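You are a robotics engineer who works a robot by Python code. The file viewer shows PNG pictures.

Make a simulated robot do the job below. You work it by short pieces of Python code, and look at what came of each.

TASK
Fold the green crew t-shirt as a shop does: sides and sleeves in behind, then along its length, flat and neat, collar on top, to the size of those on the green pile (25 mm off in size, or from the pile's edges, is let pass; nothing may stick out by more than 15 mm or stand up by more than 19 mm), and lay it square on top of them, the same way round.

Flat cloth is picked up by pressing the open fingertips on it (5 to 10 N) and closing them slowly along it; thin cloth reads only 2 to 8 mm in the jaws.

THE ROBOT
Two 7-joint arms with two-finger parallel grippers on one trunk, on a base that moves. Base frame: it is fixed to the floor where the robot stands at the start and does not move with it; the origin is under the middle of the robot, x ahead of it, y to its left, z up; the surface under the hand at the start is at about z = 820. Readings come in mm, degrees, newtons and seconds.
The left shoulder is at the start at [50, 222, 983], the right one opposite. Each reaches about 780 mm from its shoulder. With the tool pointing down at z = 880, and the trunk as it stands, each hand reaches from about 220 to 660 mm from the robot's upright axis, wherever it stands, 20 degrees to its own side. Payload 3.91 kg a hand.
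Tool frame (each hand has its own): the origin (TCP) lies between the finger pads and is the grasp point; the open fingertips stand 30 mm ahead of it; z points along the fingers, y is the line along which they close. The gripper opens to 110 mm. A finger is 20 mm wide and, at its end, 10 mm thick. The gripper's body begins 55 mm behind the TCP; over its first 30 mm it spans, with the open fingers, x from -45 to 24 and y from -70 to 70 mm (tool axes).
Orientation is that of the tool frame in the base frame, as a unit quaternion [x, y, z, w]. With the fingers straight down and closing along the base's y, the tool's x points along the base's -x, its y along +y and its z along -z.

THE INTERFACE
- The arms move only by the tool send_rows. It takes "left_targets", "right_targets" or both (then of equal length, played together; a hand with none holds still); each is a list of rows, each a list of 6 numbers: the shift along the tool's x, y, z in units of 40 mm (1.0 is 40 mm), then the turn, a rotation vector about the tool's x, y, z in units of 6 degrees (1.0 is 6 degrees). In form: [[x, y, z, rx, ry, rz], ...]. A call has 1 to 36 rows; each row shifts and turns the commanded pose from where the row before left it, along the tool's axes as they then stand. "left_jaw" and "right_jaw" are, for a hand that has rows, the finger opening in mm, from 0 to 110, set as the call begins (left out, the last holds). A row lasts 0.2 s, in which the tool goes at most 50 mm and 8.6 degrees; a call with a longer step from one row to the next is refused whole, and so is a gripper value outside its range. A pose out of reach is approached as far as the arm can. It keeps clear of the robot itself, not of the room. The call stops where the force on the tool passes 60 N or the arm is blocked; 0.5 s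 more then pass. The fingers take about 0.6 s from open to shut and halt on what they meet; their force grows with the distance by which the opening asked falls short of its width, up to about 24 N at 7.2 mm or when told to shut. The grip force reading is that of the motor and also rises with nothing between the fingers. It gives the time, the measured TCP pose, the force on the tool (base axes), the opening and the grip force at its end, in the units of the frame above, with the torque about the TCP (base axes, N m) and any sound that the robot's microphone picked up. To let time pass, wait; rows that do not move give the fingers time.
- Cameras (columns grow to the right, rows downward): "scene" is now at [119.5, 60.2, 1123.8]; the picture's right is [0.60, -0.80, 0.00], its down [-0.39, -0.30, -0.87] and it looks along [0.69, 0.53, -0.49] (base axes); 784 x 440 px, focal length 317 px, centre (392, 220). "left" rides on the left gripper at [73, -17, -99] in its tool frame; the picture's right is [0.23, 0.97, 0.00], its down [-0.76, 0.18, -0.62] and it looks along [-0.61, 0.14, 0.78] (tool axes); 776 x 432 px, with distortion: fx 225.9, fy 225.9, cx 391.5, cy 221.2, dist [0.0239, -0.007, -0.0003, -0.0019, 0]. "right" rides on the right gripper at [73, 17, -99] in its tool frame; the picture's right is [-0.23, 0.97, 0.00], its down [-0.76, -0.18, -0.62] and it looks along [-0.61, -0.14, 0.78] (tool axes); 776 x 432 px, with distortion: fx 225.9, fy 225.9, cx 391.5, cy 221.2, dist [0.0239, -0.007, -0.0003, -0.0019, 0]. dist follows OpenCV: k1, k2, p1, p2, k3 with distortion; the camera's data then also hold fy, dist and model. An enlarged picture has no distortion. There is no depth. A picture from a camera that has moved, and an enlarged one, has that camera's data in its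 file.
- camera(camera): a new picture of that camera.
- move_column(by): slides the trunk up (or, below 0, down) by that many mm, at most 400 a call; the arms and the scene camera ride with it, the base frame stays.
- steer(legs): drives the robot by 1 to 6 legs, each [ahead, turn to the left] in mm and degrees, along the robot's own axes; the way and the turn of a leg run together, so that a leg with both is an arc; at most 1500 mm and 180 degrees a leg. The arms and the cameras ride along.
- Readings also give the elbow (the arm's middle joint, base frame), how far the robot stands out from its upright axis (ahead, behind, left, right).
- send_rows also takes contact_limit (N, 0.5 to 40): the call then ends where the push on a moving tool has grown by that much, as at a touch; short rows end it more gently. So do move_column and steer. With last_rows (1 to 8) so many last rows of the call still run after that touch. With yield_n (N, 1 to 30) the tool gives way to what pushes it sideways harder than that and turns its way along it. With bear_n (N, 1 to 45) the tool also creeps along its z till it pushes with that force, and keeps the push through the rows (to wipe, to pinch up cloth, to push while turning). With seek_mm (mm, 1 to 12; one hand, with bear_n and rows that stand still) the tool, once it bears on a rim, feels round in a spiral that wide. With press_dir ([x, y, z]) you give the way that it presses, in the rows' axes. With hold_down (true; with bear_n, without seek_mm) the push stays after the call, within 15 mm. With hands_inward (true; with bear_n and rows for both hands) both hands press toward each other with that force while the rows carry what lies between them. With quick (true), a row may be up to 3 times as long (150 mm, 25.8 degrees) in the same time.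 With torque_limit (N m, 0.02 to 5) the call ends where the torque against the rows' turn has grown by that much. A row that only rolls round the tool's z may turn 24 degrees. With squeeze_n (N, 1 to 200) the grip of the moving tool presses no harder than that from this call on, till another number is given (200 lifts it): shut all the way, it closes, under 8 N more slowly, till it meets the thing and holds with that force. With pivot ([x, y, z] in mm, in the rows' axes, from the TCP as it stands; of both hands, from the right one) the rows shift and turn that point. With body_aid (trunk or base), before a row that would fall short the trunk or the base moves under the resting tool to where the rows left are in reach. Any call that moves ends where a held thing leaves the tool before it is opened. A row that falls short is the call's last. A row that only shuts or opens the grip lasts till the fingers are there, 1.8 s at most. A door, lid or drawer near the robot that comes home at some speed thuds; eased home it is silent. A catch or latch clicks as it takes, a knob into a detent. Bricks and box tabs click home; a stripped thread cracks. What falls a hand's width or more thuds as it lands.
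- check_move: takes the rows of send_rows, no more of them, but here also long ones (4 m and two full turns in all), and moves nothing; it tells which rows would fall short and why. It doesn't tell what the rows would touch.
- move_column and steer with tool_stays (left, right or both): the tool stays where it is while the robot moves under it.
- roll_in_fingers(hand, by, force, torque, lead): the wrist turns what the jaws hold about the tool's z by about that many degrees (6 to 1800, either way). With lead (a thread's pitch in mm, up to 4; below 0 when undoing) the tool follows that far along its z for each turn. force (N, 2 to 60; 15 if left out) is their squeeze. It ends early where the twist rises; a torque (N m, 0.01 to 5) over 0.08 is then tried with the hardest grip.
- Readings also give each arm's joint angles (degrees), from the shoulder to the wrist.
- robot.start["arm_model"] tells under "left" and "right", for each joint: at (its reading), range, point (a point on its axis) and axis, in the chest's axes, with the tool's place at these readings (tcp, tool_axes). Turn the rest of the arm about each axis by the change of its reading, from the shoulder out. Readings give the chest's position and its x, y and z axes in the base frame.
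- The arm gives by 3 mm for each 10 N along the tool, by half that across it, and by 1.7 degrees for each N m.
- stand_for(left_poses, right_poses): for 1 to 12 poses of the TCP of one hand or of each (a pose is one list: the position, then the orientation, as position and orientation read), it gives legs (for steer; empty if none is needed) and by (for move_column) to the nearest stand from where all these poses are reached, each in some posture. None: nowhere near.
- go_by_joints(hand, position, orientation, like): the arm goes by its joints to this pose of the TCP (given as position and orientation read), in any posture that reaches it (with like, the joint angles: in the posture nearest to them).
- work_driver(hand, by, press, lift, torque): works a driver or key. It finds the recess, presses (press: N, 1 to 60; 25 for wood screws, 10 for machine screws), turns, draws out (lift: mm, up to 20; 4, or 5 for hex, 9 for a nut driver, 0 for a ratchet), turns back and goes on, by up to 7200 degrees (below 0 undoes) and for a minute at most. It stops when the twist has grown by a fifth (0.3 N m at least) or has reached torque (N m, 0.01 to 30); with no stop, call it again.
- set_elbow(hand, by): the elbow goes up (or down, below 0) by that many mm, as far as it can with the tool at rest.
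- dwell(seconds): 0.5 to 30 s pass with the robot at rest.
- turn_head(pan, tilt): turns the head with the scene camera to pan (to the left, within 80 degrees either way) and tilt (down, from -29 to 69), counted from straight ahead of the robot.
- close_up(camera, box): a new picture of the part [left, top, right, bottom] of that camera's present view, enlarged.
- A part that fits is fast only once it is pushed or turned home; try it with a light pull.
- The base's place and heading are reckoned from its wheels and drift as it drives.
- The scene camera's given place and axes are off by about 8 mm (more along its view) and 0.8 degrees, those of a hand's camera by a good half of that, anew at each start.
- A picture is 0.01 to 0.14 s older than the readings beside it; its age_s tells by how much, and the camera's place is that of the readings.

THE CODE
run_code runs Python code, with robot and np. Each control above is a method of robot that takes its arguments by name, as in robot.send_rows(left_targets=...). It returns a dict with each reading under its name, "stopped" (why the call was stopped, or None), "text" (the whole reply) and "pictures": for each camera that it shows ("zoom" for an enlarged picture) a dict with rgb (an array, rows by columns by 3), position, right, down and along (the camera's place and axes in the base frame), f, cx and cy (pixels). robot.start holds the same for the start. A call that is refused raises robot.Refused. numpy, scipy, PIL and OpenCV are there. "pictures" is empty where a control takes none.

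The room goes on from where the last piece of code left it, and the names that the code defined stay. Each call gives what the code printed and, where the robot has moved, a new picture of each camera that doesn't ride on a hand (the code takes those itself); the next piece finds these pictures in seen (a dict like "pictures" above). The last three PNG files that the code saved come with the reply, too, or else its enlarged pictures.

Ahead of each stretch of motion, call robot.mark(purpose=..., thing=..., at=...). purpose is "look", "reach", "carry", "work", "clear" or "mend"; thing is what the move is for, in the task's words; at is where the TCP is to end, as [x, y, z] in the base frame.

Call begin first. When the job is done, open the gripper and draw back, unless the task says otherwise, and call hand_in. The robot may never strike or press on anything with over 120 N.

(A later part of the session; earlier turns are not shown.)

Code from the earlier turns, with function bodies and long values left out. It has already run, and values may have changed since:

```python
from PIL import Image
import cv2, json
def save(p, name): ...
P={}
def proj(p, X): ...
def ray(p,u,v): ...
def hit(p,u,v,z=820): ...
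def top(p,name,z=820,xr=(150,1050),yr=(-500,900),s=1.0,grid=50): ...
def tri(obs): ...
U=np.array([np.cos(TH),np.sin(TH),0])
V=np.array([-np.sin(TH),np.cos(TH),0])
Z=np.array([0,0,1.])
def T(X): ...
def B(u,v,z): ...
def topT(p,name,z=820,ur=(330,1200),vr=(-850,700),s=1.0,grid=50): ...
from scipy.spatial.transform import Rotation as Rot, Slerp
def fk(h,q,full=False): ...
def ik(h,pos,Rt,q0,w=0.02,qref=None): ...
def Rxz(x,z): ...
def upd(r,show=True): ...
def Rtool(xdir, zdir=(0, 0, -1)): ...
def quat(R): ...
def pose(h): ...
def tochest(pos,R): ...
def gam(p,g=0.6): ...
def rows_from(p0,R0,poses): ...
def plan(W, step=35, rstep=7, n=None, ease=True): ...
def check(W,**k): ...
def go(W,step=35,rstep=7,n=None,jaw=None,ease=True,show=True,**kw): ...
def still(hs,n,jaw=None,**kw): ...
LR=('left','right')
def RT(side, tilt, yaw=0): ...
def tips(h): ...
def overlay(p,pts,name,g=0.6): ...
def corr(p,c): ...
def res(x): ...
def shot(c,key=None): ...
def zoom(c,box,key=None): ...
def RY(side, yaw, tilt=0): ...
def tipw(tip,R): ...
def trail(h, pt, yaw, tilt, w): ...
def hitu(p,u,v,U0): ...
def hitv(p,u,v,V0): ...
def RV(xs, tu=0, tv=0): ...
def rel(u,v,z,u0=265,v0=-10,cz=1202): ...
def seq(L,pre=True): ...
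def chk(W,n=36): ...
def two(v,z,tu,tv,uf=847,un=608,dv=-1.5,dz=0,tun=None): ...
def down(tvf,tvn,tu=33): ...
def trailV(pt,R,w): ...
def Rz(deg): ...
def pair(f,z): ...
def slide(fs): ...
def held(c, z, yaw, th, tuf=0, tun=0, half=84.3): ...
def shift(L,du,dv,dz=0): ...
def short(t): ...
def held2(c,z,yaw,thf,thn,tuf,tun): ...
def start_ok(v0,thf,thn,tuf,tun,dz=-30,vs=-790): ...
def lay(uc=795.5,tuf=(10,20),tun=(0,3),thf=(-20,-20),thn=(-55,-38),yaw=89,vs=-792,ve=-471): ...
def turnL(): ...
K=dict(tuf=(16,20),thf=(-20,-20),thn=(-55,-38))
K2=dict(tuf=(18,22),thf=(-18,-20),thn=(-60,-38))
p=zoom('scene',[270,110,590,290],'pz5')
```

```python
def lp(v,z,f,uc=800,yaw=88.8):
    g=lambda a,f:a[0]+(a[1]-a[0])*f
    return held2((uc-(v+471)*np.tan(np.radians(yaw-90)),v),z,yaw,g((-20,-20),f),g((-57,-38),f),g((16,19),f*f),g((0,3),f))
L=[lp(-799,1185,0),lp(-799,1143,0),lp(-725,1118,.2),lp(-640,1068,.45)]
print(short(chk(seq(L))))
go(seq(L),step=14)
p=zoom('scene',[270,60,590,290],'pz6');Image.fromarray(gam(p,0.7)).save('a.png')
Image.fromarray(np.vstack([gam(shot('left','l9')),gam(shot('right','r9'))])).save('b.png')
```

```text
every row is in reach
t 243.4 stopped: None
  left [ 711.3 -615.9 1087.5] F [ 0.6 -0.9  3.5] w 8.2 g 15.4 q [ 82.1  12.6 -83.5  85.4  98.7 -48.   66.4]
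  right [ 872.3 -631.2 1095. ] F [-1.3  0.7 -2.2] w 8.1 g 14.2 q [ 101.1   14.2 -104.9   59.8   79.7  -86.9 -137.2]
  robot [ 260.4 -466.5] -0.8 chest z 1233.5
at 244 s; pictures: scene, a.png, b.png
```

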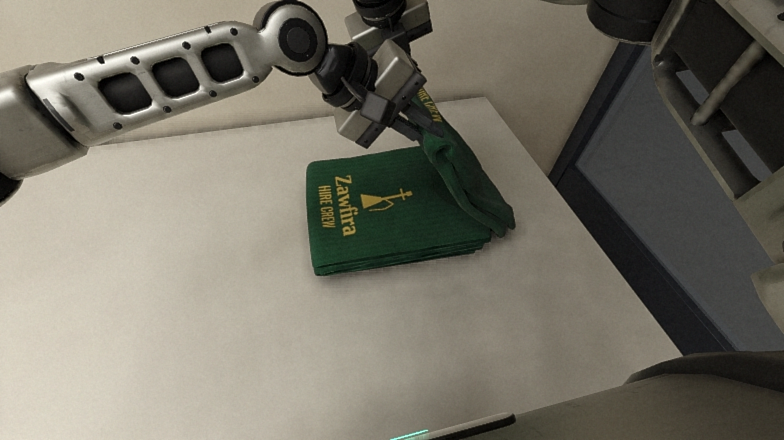

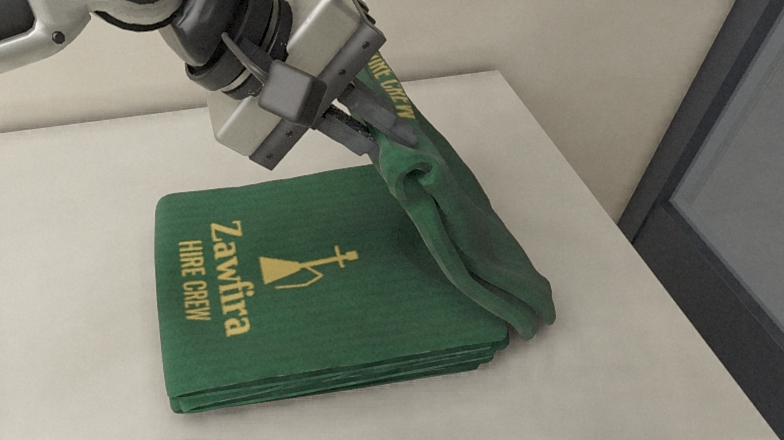

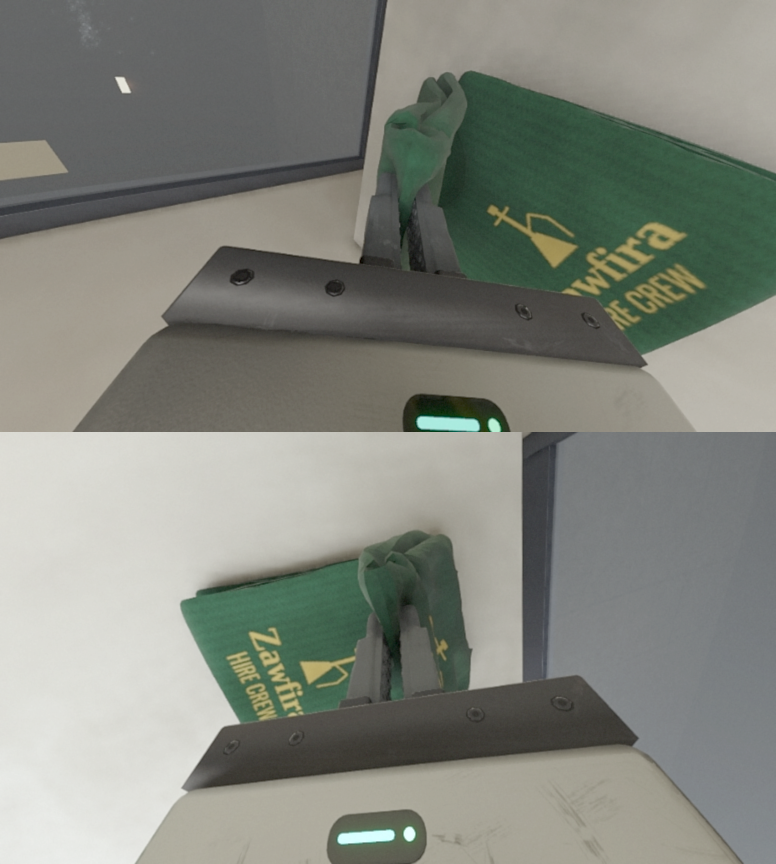

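```python
upd(robot.move_column(by=-70,tool_stays='both'))
L=[lp(-560,1000,.66),lp(-510,940,.88),lp(-484,905,1)]
print(short(chk(seq(L+[lp(-468,895,1)]))))
go(seq(L),step=13)
p=zoom('scene',[250,100,590,300],'pz6');Image.fromarray(gam(p,0.7)).save('a.png')
Image.fromarray(np.vstack([gam(shot('left','l9')),gam(shot('right','r9'))])).save('b.png')
topT(p,'t1.png',z=884,ur=(600,1000),vr=(-860,-370),s=2,grid=20);
```

```text
t 245.8 stopped: None
  left [ 711.2 -616.6 1088.2] F [0.3 0.3 2. ] w 8.2 g 15.7 q [ 89.4  11.9 -80.1  84.6 103.5 -53.2  68.9]
  right [ 872.3 -631.1 1095.7] F [-1.8  0.9 -4.1] w 8.1 g 14.3 q [ 106.9   12.9 -102.    55.8   82.4  -92.9 -142.1]
  robot [ 260.3 -466.5] -0.8 chest z 1165.8
every row is in reach
t 250.2 stopped: None
  left [ 714.9 -463.   928.6] F [ 1.6 -1.6  0.7] w 8.1 g 15.5 q [ 76.7  34.6 -88.6  97.8  95.5 -50.8  57.4]
  right [ 874.5 -476.3  931.8] F [-2.5  1.3 -0.3] w 8.2 g 14.8 q [  86.7  -17.5 -106.4   24.9   75.1  -80.3 -136.8]
  robot [ 260.4 -466.5] -0.8 chest z 1164.5
at 250 s; pictures: scene, a.png, b.png, t1.png
```

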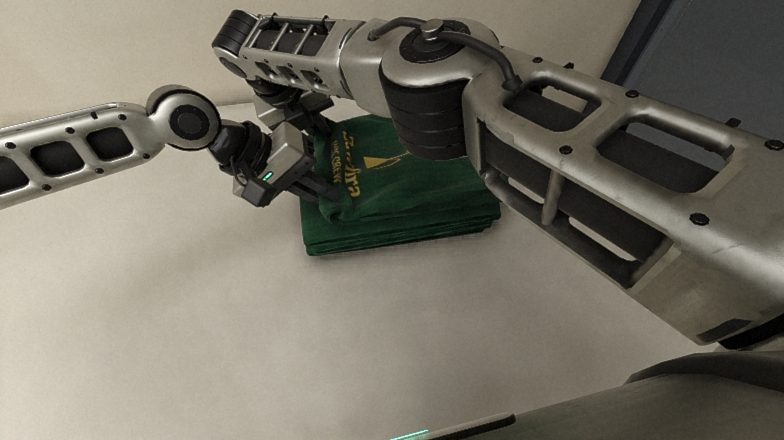

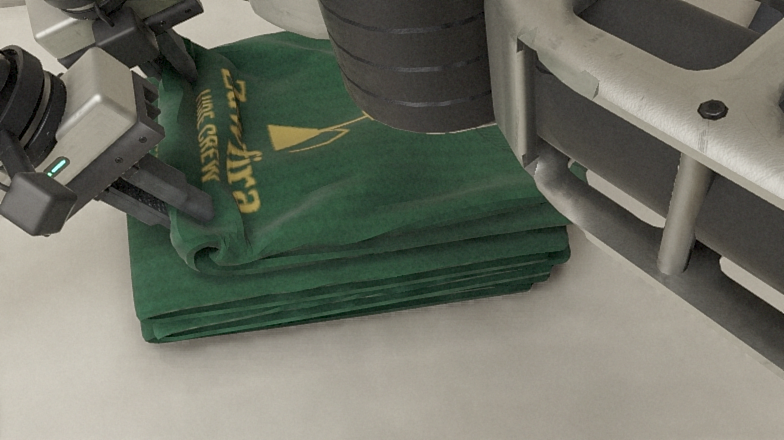

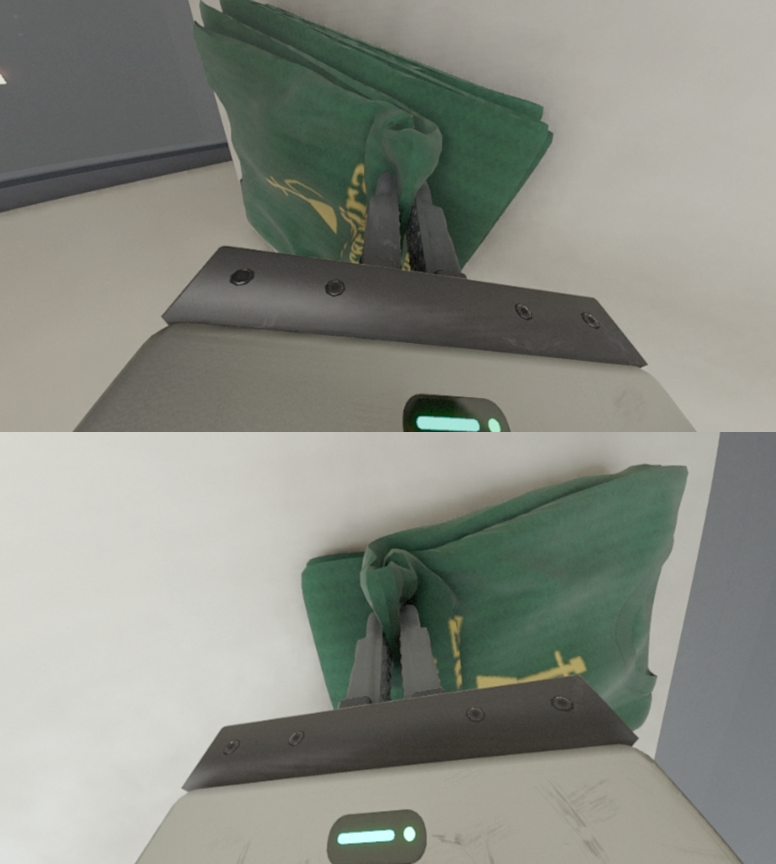

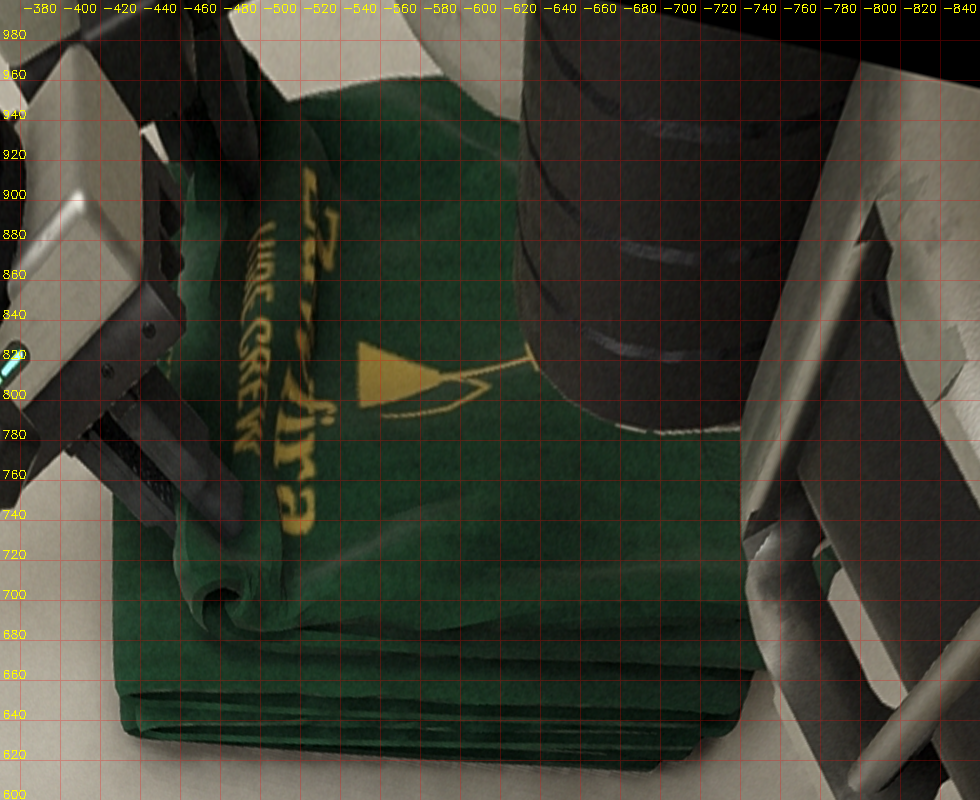

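```python
a=topT(P['r9'],'t1.png',z=882,ur=(660,1000),vr=(-860,-370),s=2,grid=20)
b=topT(P['l9'],'t2.png',z=882,ur=(600,940),vr=(-860,-370),s=2,grid=20)
for n,o in [('lamp base F',[('pz6',267,124),('r9',477,676-432)]),('lamp top',[('l9',272,183),('r9',578,661-432)]),('neck N',[('l9',214,91),('r9',656,675-432)])]:
    X,e=tri([(P[k],u,v) for k,u,v in o]);print(n,T(X),e)
Image.fromarray(np.vstack([gam(zoom('left',[150,0,450,260],'zl')),gam(zoom('right',[470,10,720,310],'zr'))])).save('b.png')
```

```text
lamp base F [ 817.1 -547.9  895.3] [0.6 0.6]
lamp top [ 802.2 -645.3  904.8] [0.4 0.4]
neck N [ 742.8 -766.5  895.9] [1.9 1.9]
at 250 s; pictures: t1.png, t2.png, b.png
```

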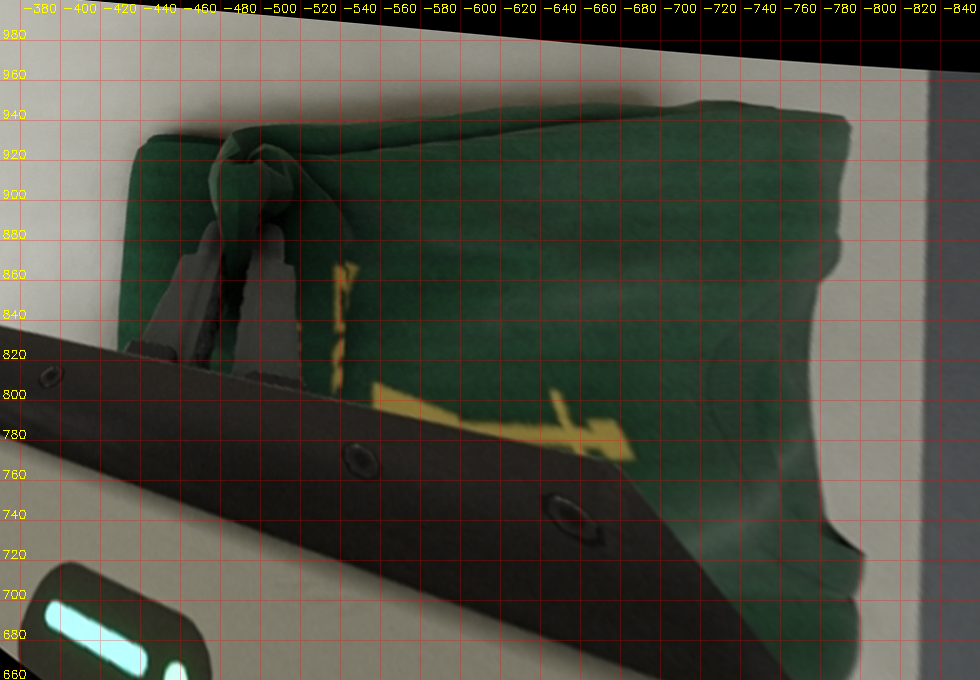

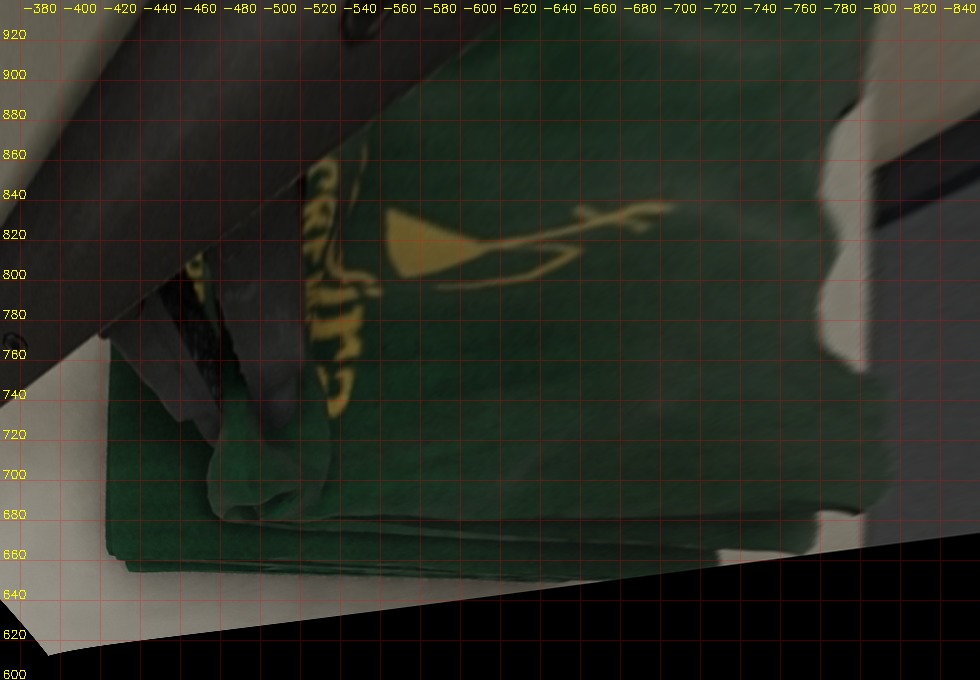

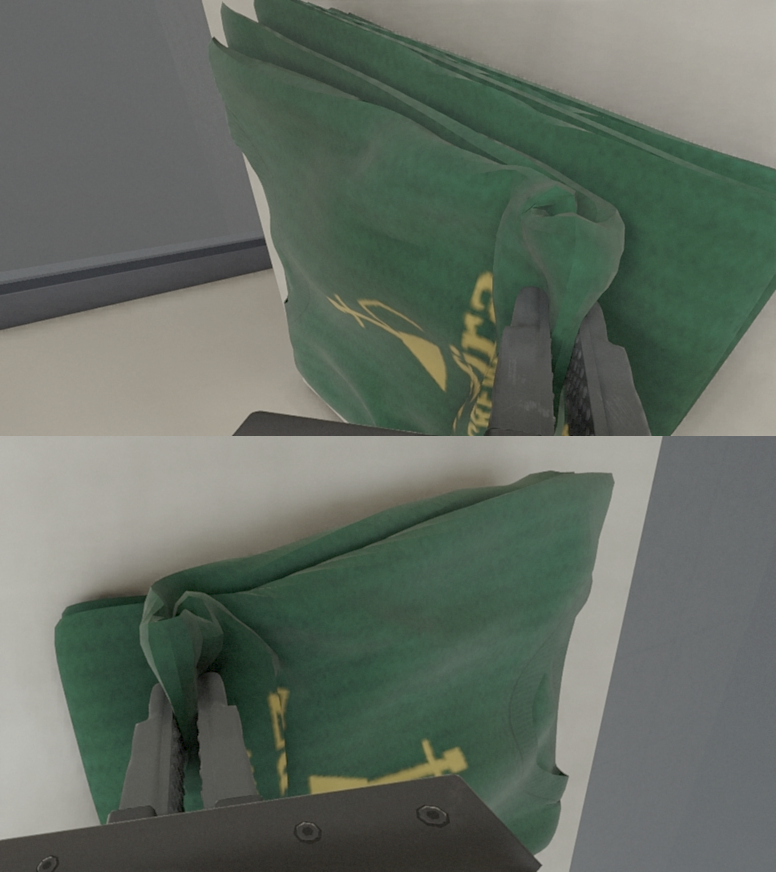

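```python
L=[lp(-540,975,.75,uc=797),lp(-620,1068,.5,uc=790),lp(-628,1080,.48,uc=778),lp(-560,1012,.66,uc=782),lp(-505,942,.88,uc=787),lp(-476,903,1,uc=789)]
print(short(chk(seq(L))))
go(seq(L),step=18)
p=zoom('scene',[250,100,590,300],'pz6');Image.fromarray(gam(p,0.7)).save('a.png')
shot('left','l9');shot('right','r9')
a=topT(P['r9'],'t1.png',z=882,ur=(660,1000),vr=(-860,-370),s=2,grid=20)
b=topT(P['l9'],'t2.png',z=882,ur=(600,940),vr=(-860,-370),s=2,grid=20)
```

```text
every row is in reach
t 256.3 stopped: None
  left [ 703.3 -456.   926.8] F [ 0.6 -1.1  1.6] w 8.1 g 15.6 q [ 76.7  37.  -89.5 101.1  95.  -49.6  58.1]
  right [ 863.  -468.   929.2] F [-2.7  2.3 -1. ] w 8.2 g 15.1 q [  87.9  -16.  -108.4   31.3   76.6  -80.9 -131.7]
  robot [ 260.4 -466.5] -0.8 chest z 1163.7
at 256 s; pictures: scene, a.png, t1.png, t2.png
```

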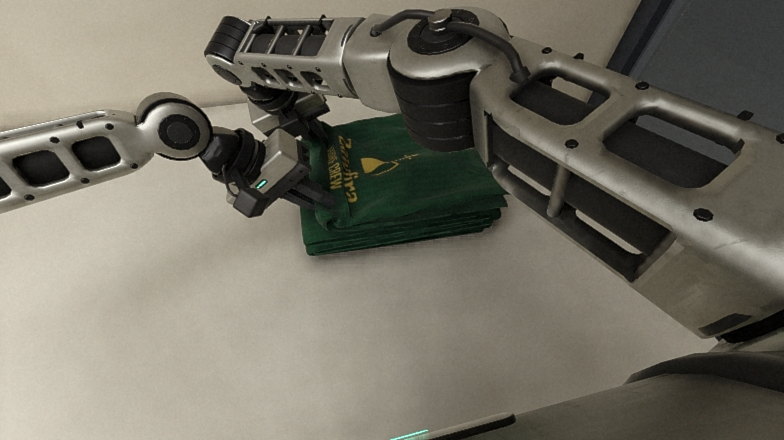

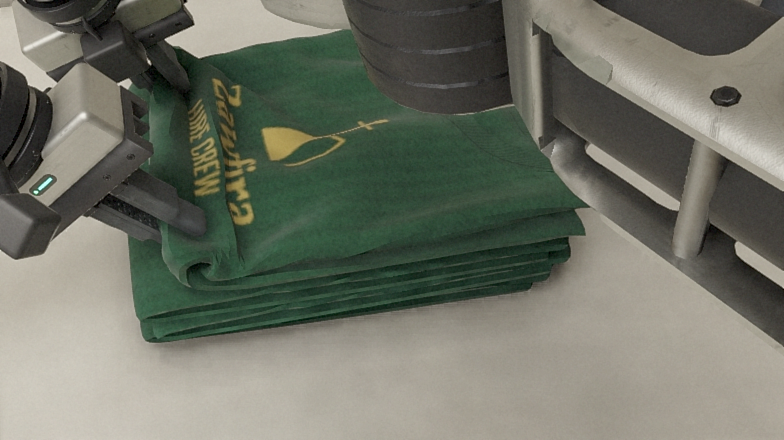

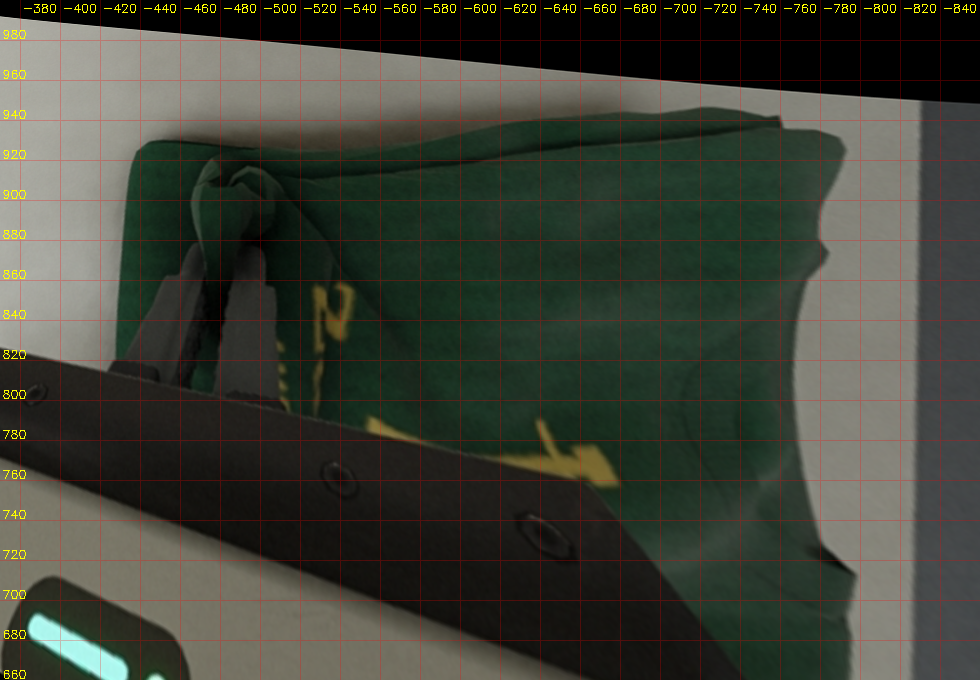

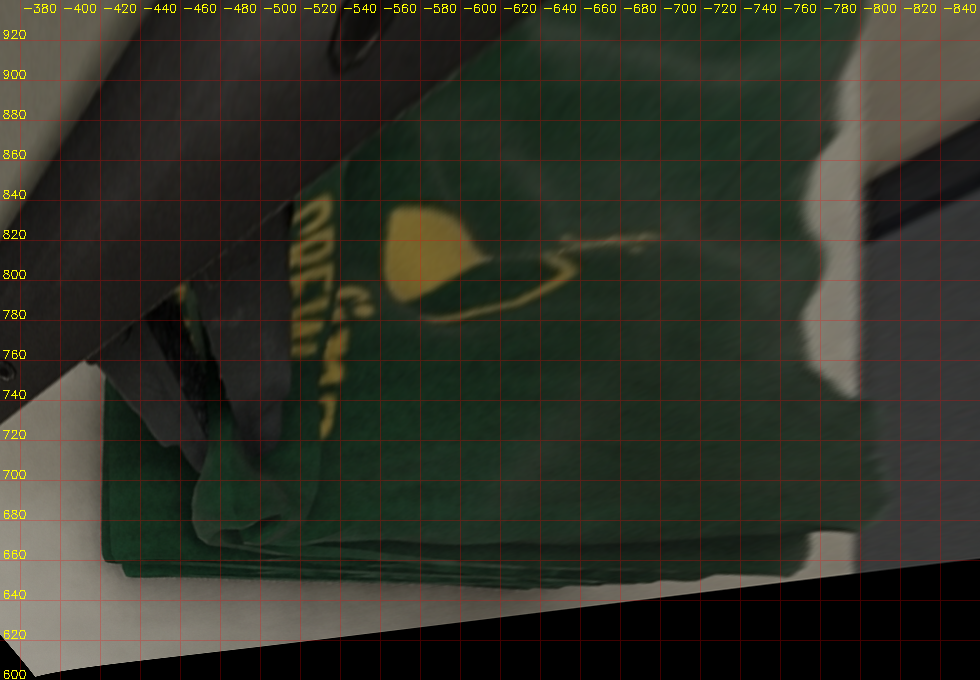

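```python
L=[lp(-467,898,1,uc=791)]
L2=[lp(-440,902,1,uc=790),lp(-412,915,1,uc=782)]
print(short(chk(seq(L+L2))))
def lq(v,z,uc,thf,thn,tuf): return held2((uc,v),z,88.8,thf,thn,tuf,3)
L2=[lq(-440,902,790,-10,-36,20),lq(-412,915,786,0,-32,21),lq(-400,965,780,5,-25,21)]
print(short(chk(seq(L+L2))))
```

```text
right hand would fall short: row 12, 16, 20, 24, 30 (row 12: joint 2 at its end (1 is at the shoulder); short by 3.0 mm and 0.0 degrees
every row is in reach
at 256 s; pictures: scene
```

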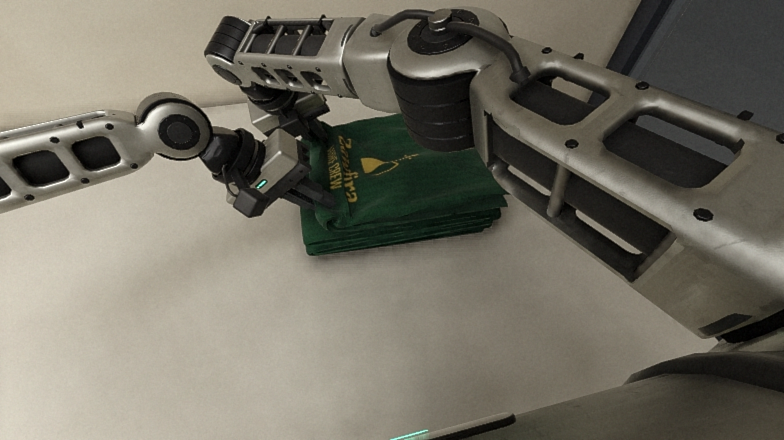

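```python
go(seq(L),step=6,show=False)
robot.mark(purpose='clear',thing='green crew t-shirt',at=B(720,-700,1080).tolist())
still(LR,2,jaw=44)
go(seq(L2),step=14,show=False)
W={'right':[(B(820,-480,1080),RV(1,18,0)),(B(800,-800,1130),RV(1,10,0))],'left':[(B(680,-310,1040),RV(-1,0,-20)),(B(660,-260,1060),RV(-1,0,-25))]}
print(short(chk(W)))
go(W,step=32)
p=zoom('scene',[270,100,550,275],'pz7');Image.fromarray(gam(p,0.7)).save('a.png')
Image.fromarray(np.vstack([gam(shot('left','l9')),gam(shot('right','r9'))])).save('b.png')
topT(p,'t1.png',z=888,ur=(600,1000),vr=(-860,-370),s=2,grid=20);
```

```text
t 258.0 stopped: None
  left [ 705.2 -446.1  921.6] F [-0.6 -1.5  2.2] w 43.9 g 0.0 q [ 76.1  38.2 -89.4 100.9  95.4 -49.8  56.9]
  right [ 865.8 -458.2  924.3] F [-1.   1.4  0.1] w 44.4 g 0.0 q [  85.7  -21.1 -108.3   21.8   76.3  -80.1 -135.7]
  robot [ 260.4 -466.4] -0.7 chest z 1163.6
every row is in reach
t 264.0 stopped: None
  left [ 659.9 -260.8 1060.7] F [ 0.8 -2.  -0.1] w 44.2 g 0.0 q [ 95.6  65.9 -83.  112.5 113.1 -81.7  48.6]
  right [ 799.7 -800.7 1129.1] F [-1.4  3.5  0.4] w 44.5 g 0.0 q [ 108.5   47.8  -90.3   72.4   94.   -97.1 -155.9]
  robot [ 260.4 -466.5] -0.8 chest z 1163.6
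at 264 s; pictures: scene, a.png, b.png, t1.png
```

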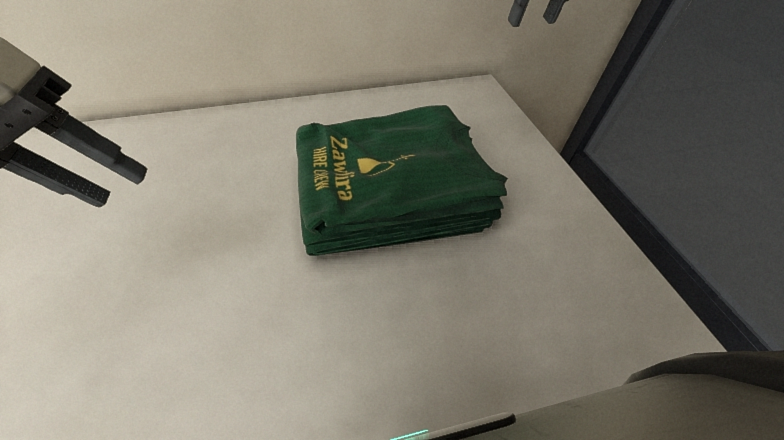

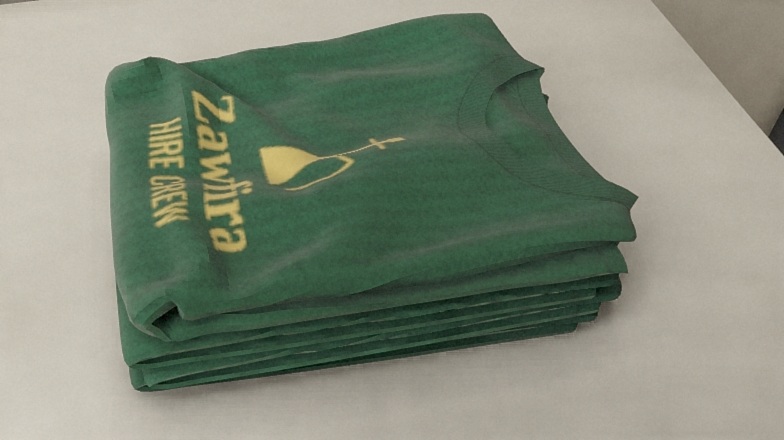

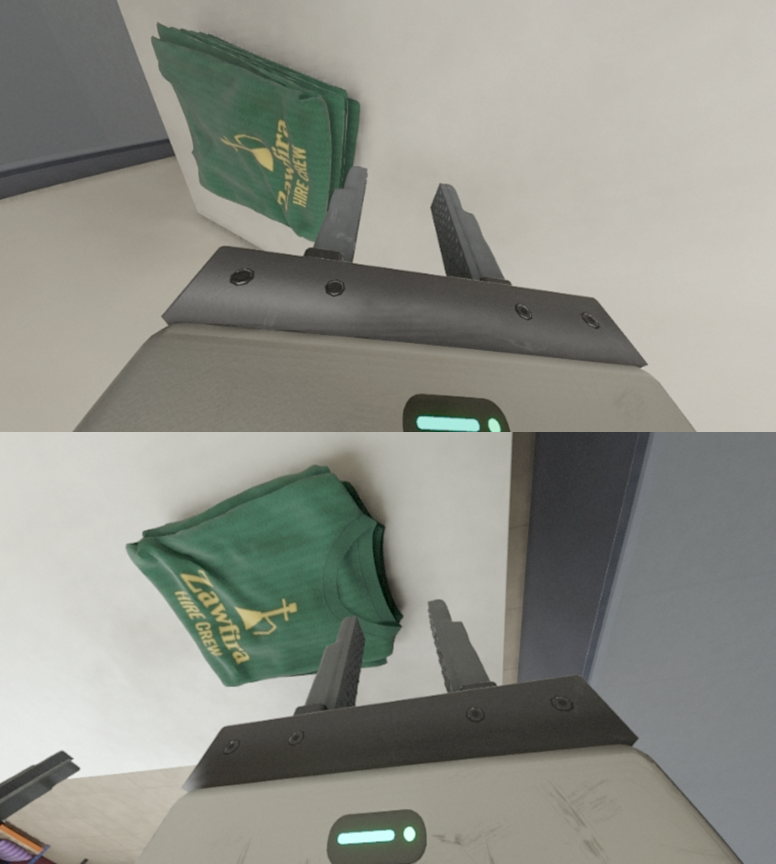

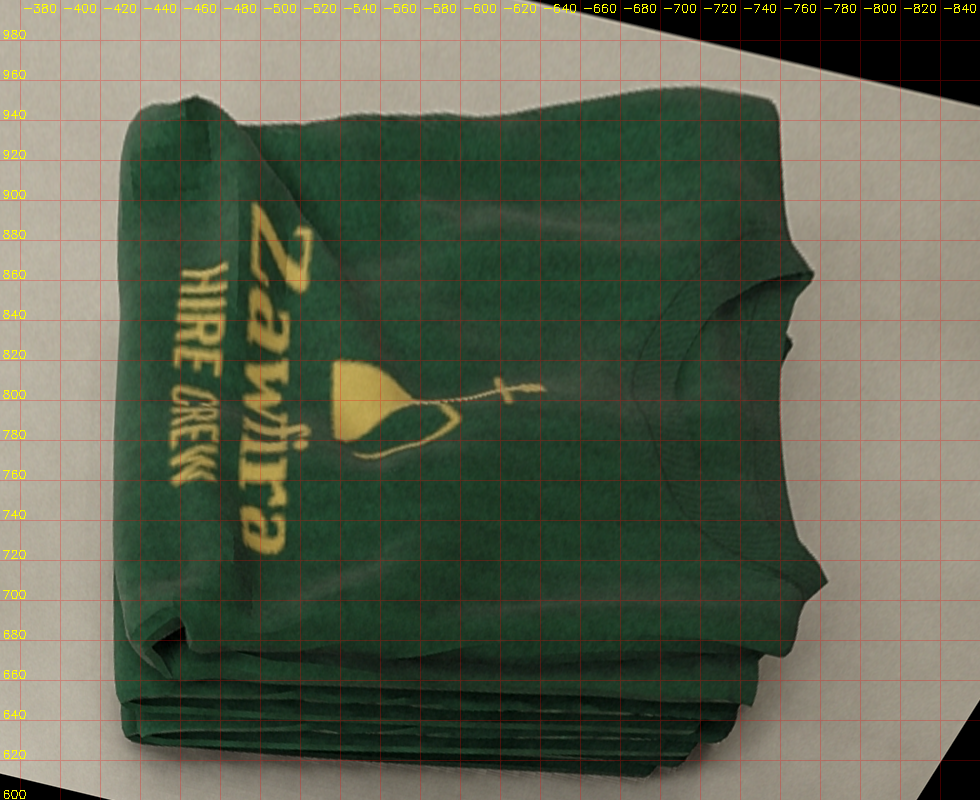

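```python
from scipy.ndimage import gaussian_filter, uniform_filter, median_filter
def sweep(views,ur=(640,960),vr=(-800,-410),zs=np.arange(862,925,1.5),s=1.0,win=9):
    us=np.arange(ur[1],ur[0],-1/s); vs=np.arange(vr[1],vr[0],-1/s)
    X,Y=np.meshgrid(us,vs,indexing='ij'); C=[]
    G=[np.log(np.asarray(p['rgb']).astype(np.float32).mean(2)+8) for p in views]
    for z in zs:
        Wp=X[...,None]*U+Y[...,None]*V+z*Z; I=[]
        for p,g in zip(views,G):
            uv=np.nan_to_num(proj(p,Wp),nan=-10).astype(np.float32)
            im=cv2.remap(g,uv[...,0],uv[...,1],cv2.INTER_LINEAR)
            im=gaussian_filter(im,1.0)-gaussian_filter(im,4.0)
            I.append(im/np.sqrt(gaussian_filter(im*im,6)+2e-5))
        c=sum(gaussian_filter(I[i]*I[j],win) for i in range(len(I)) for j in range(i))/(len(I)*(len(I)-1)/2)
        C.append(c)
    C=np.array(C); return us,vs,zs[C.argmax(0)],C.max(0)
def showH(us,vs,H,Cf,name,lo=870,hi=920,thr=0.2):
    im=cv2.applyColorMap(np.clip((H-lo)/(hi-lo)*255,0,255).astype(np.uint8),cv2.COLORMAP_JET)[...,::-1].copy()
    im[Cf<thr]//=4
    im=cv2.resize(im,None,fx=2.5,fy=2.5,interpolation=cv2.INTER_NEAREST)
    for i in range(15,len(us),25):
        for j in range(15,len(vs),25):
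            if Cf[i,j]>=thr: cv2.putText(im,'%d'%H[i,j],(int(j*2.5)-12,int(i*2.5)+4),0,0.42,(0,0,0),1)
        cv2.putText(im,'%d'%us[i],(0,int(i*2.5)-10),0,0.4,(255,255,255),1)
    for j in range(15,len(vs),25): cv2.putText(im,'%d'%vs[j],(int(j*2.5)-15,10),0,0.4,(255,255,255),1)
    Image.fromarray(im).save(name)
zoom('left',[140,10,380,250],'zl');zoom('right',[115,20,415,265],'zr')
Image.fromarray(np.vstack([gam(P['zl']),gam(P['zr'])])).save('b.png')
us,vs,H,Cf=sweep([P['pz7'],P['zr']],win=7);showH(us,vs,H,Cf,'h1.png')
us,vs,H,Cf=sweep([P['pz7'],P['zr'],P['zl']],win=7);showH(us,vs,H,Cf,'h2.png',thr=0.15)
```

```text
at 264 s; pictures: b.png, h1.png, h2.png
```

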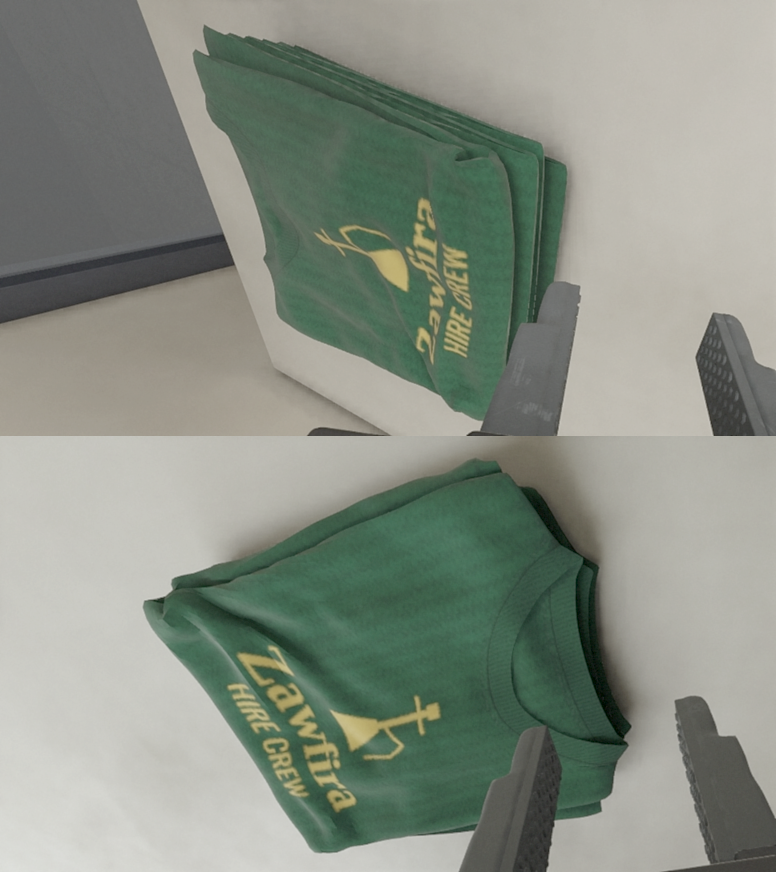

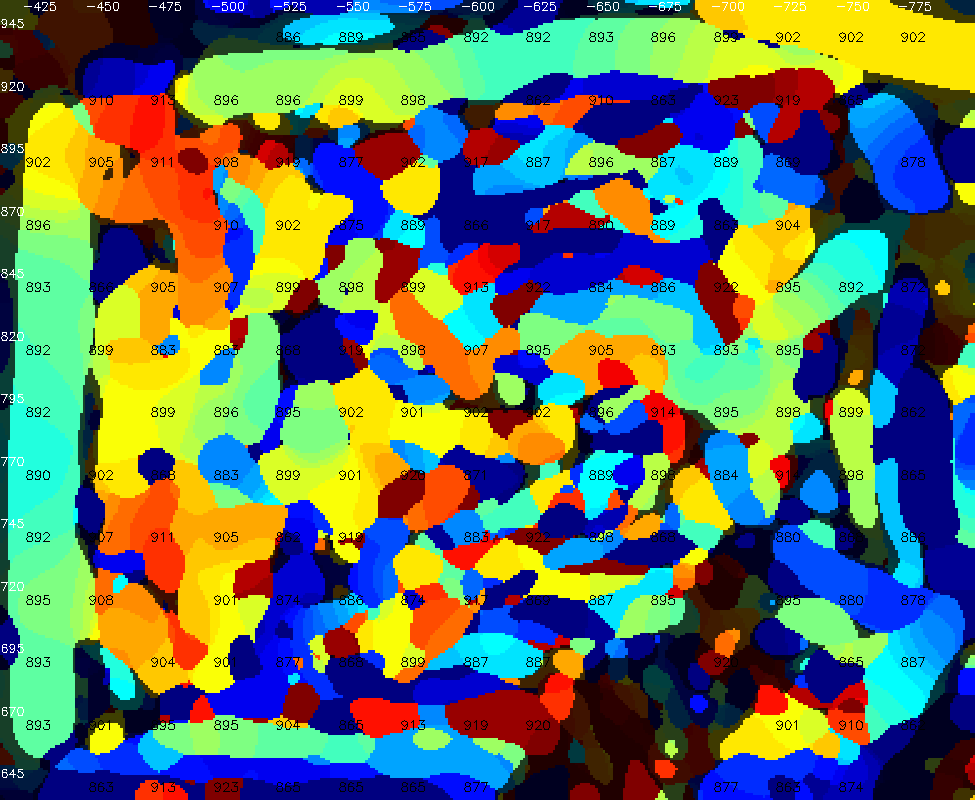

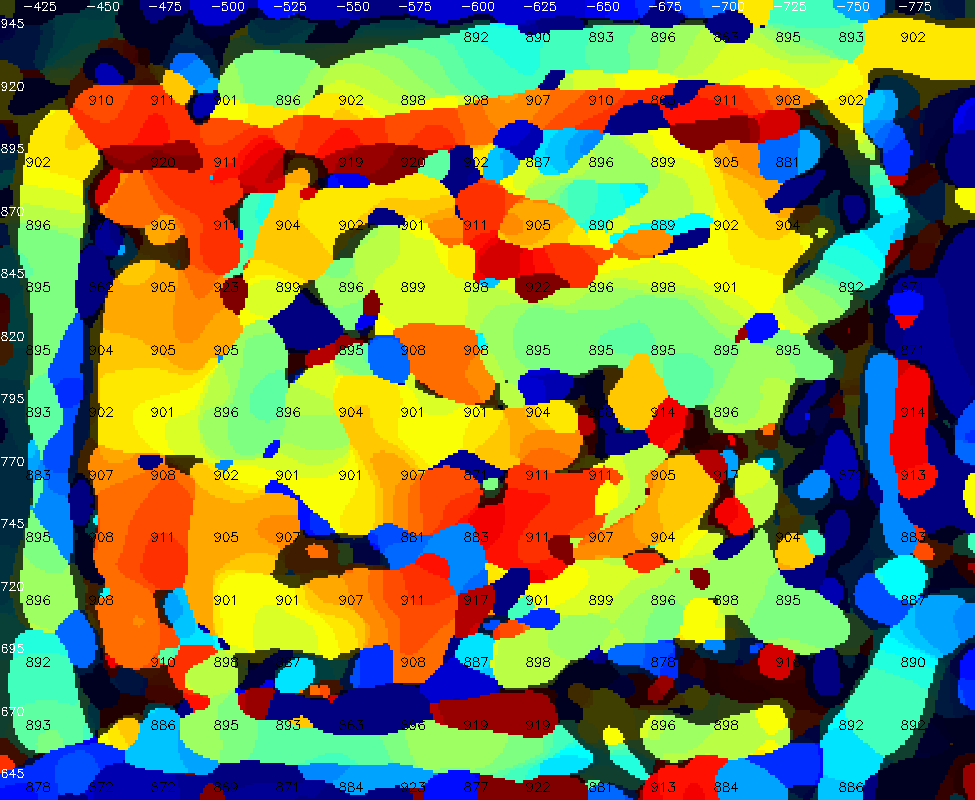

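```python
def tiles(c,z=898,ur=(650,950),vr=(-790,-420),n=2):
    p=shot(c); out=[]
    for i in range(n):
        for j in range(n):
            u0=ur[0]+(ur[1]-ur[0])*i/n;u1=ur[0]+(ur[1]-ur[0])*(i+1)/n;v0=vr[0]+(vr[1]-vr[0])*j/n;v1=vr[0]+(vr[1]-vr[0])*(j+1)/n
            uv=proj(p,np.array([B(a,b,zz) for a in(u0,u1) for b in(v0,v1) for zz in(870,920)]))
            lo=np.maximum(np.nanmin(uv,0)-5,0);hi=np.minimum(np.nanmax(uv,0)+5,np.array(p['rgb'].shape[1::-1]))
            if np.all(hi-lo>20): out.append(zoom(c,[lo[0],lo[1],hi[0],hi[1]]))
    return out
def ortho(tl,Wp):
    acc=np.zeros(Wp.shape[:2],np.float32);ok=np.zeros(Wp.shape[:2],bool)
    for p in tl:
        if 'g' not in p:
            rgb=np.asarray(p['rgb']).astype(np.float32);g=np.log(rgb[...,1]+8)
            sc=p['f']/np.linalg.norm(B(800,-600,898)-p['position'])
            d=gaussian_filter(g,max(0.6,0.55*sc))-gaussian_filter(g,2.2*sc)
            p['g']=(d/np.sqrt(gaussian_filter(d*d,3*sc)+1e-6)).astype(np.float32)
        uv=np.nan_to_num(proj(p,Wp),nan=-10).astype(np.float32);h,w=p['g'].shape
        m=(uv[...,0]>3)&(uv[...,0]<w-4)&(uv[...,1]>3)&(uv[...,1]<h-4)&~ok
        acc[m]=cv2.remap(p['g'],uv[...,0],uv[...,1],cv2.INTER_LINEAR)[m];ok|=m
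    return acc
def stereo(A,Bv,ur=(640,960),vr=(-800,-410),zs=np.arange(876,922,1.0),offs=np.arange(-5,5.1,1),win=5):
    us=np.arange(ur[1],ur[0],-1.); vs=np.arange(vr[1],vr[0],-1.);X,Y=np.meshgrid(us,vs,indexing='ij')
    OA=np.array([ortho(A,X[...,None]*U+Y[...,None]*V+z*Z) for z in zs]);OB=np.array([ortho(Bv,X[...,None]*U+Y[...,None]*V+z*Z) for z in zs])
    c=B(800,-600,898);e=[(c-t[0]['position'])[:2]/(t[0]['position'][2]-898) for t in(A,Bv)];e=T([*(e[0]-e[1])*100,0])[:2];e/=np.linalg.norm(e)
    best=None;sc=[]
    for o in offs:
        M=np.float32([[1,0,o*e[0]],[0,1,-o*e[1]]])
        C=np.array([cv2.GaussianBlur(a*cv2.warpAffine(b,M,b.shape[::-1]),(0,0),win) for a,b in zip(OA,OB)])
        sc.append(C.max(0)[50:-50,50:-50].mean())
        best=C if best is None else np.maximum(best,C)
    print(np.round(np.array(sc)*100))
    return us,vs,zs[best.argmax(0)],best.max(0)
TS=tiles('scene');TR=tiles('right');TL=tiles('left')
us,vs,H,Cf=stereo(TS,TR);showH(us,vs,H,Cf,'h1.png',thr=0.4)
us,vs,H,Cf=stereo(TS,TL);showH(us,vs,H,Cf,'h2.png',thr=0.4)
```

```text
[26. 26. 27. 31. 31. 28. 26. 26. 25. 25. 26.]
[26. 28. 31. 34. 40. 43. 35. 29. 27. 26. 26.]
at 264 s; pictures: h1.png, h2.png
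```

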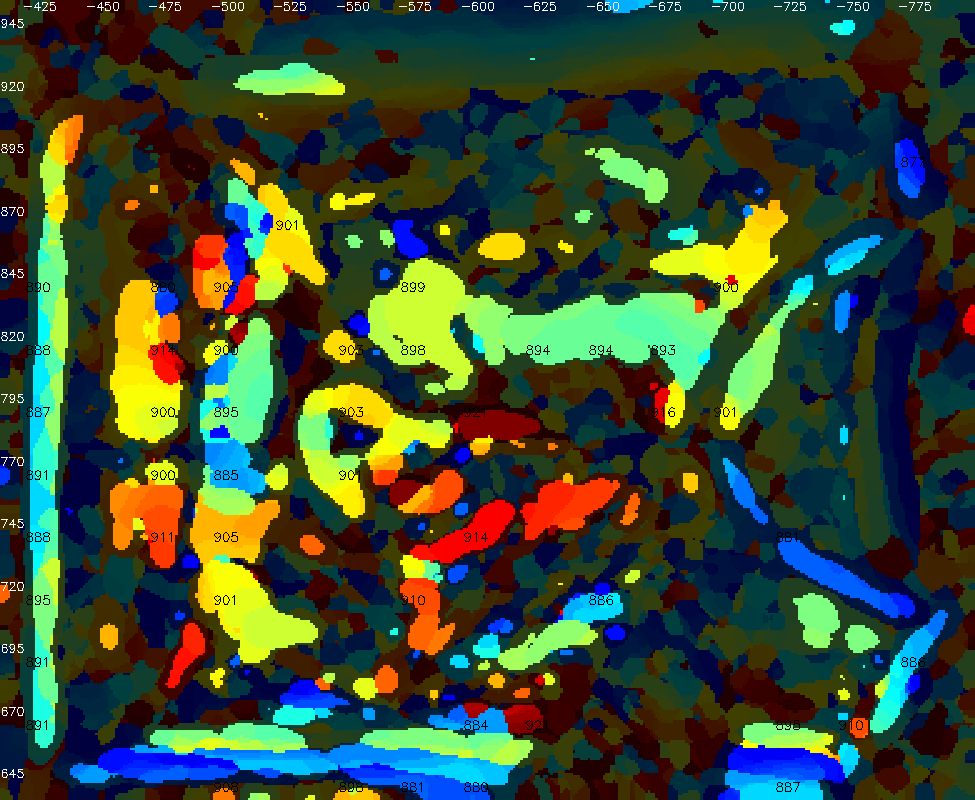

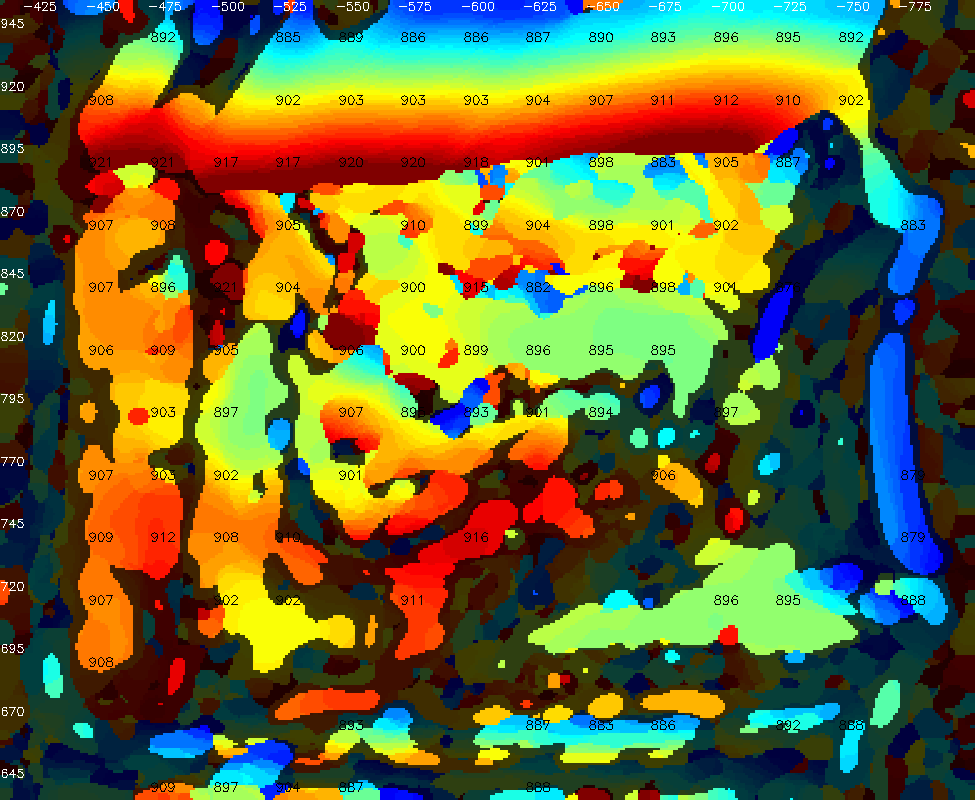

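```python
Rpin=RY('right',-55)
Ri=Rot.from_rotvec(U*np.radians(-25)).as_matrix()@RY('left',0)
Wp={'right':[tipw((770,-700,1010),RY('right',15)),tipw((738,-612,945),Rpin),tipw((738,-610,905),Rpin)],
    'left':[tipw((740,-380,1000),Rz(45)@Ri),tipw((825,-500,955),Ri),tipw((838,-535,930),Ri)]}
I1=[tipw(p,Ri) for p in [(839,-540,893),(840,-505,889),(841,-465,886),(842,-432,884),(842,-412,886),(835,-400,925)]]
I2=[tipw(p,Ri) for p in [(775,-480,935),(752,-512,920),(751,-514,893),(750,-480,888),(749,-455,885),(748,-430,883),(748,-410,885),(735,-380,935)]]
print(short(chk({'right':Wp['right']+[tipw((738,-610,885),Rpin)]*14,'left':Wp['left']+I1+I2})))
```

```text
every row is in reach
at 264 s; pictures: scene
```

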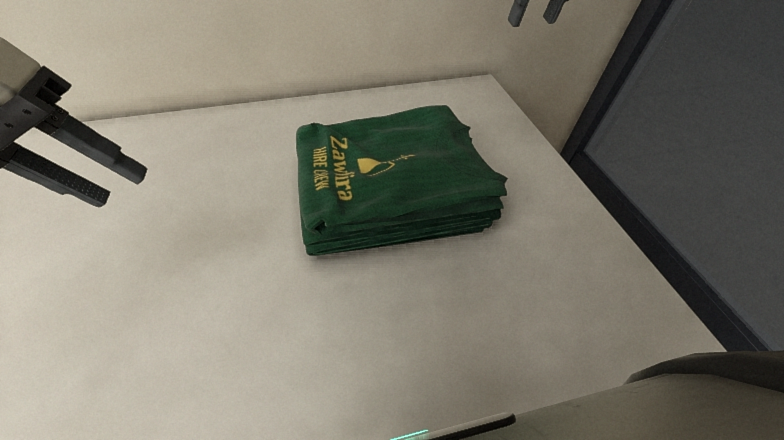

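```python
robot.mark(purpose='work',thing='green crew t-shirt: smooth it flat on the pile',at=Wp['right'][-1][0].tolist())
go(Wp,step=28,jaw={'left':110,'right':36})
r=still(['right'],10,bear_n=8,hold_down=True)
Image.fromarray(np.vstack([gam(shot('left','l9')),gam(shot('right','r9'))])).save('b.png')
```

```text
t 269.5 stopped: None
  left [ 837.1 -521.9  957. ] F [0.4 1.2 0.3] w 109.8 g 0.1 q [ 83.4   0.9 -82.3  42.   99.6 -74.1 -51.2]
  right [ 738.2 -609.4  934.9] F [-1.   0.9 -0.4] w 36.0 g 0.2 q [  93.6   32.  -102.2   90.4   93.1  -80.1   21.7]
  robot [ 260.4 -466.5] -0.7 chest z 1163.3
t 271.6 stopped: None
  left [ 836.9 -522.1  957.2] F [0.4 1.2 0.4] w 109.8 g 0.0 q [ 83.4   0.9 -82.3  42.1  99.5 -74.  -51.1]
  right [ 738.2 -609.   920. ] F [-0.5  0.2  7.3] w 36.1 g 0.6 q [  91.9   31.8 -102.7   90.1   91.4  -78.6   22. ]
  robot [ 260.4 -466.5] -0.8 chest z 1163.4
at 273 s; pictures: scene, b.png
```

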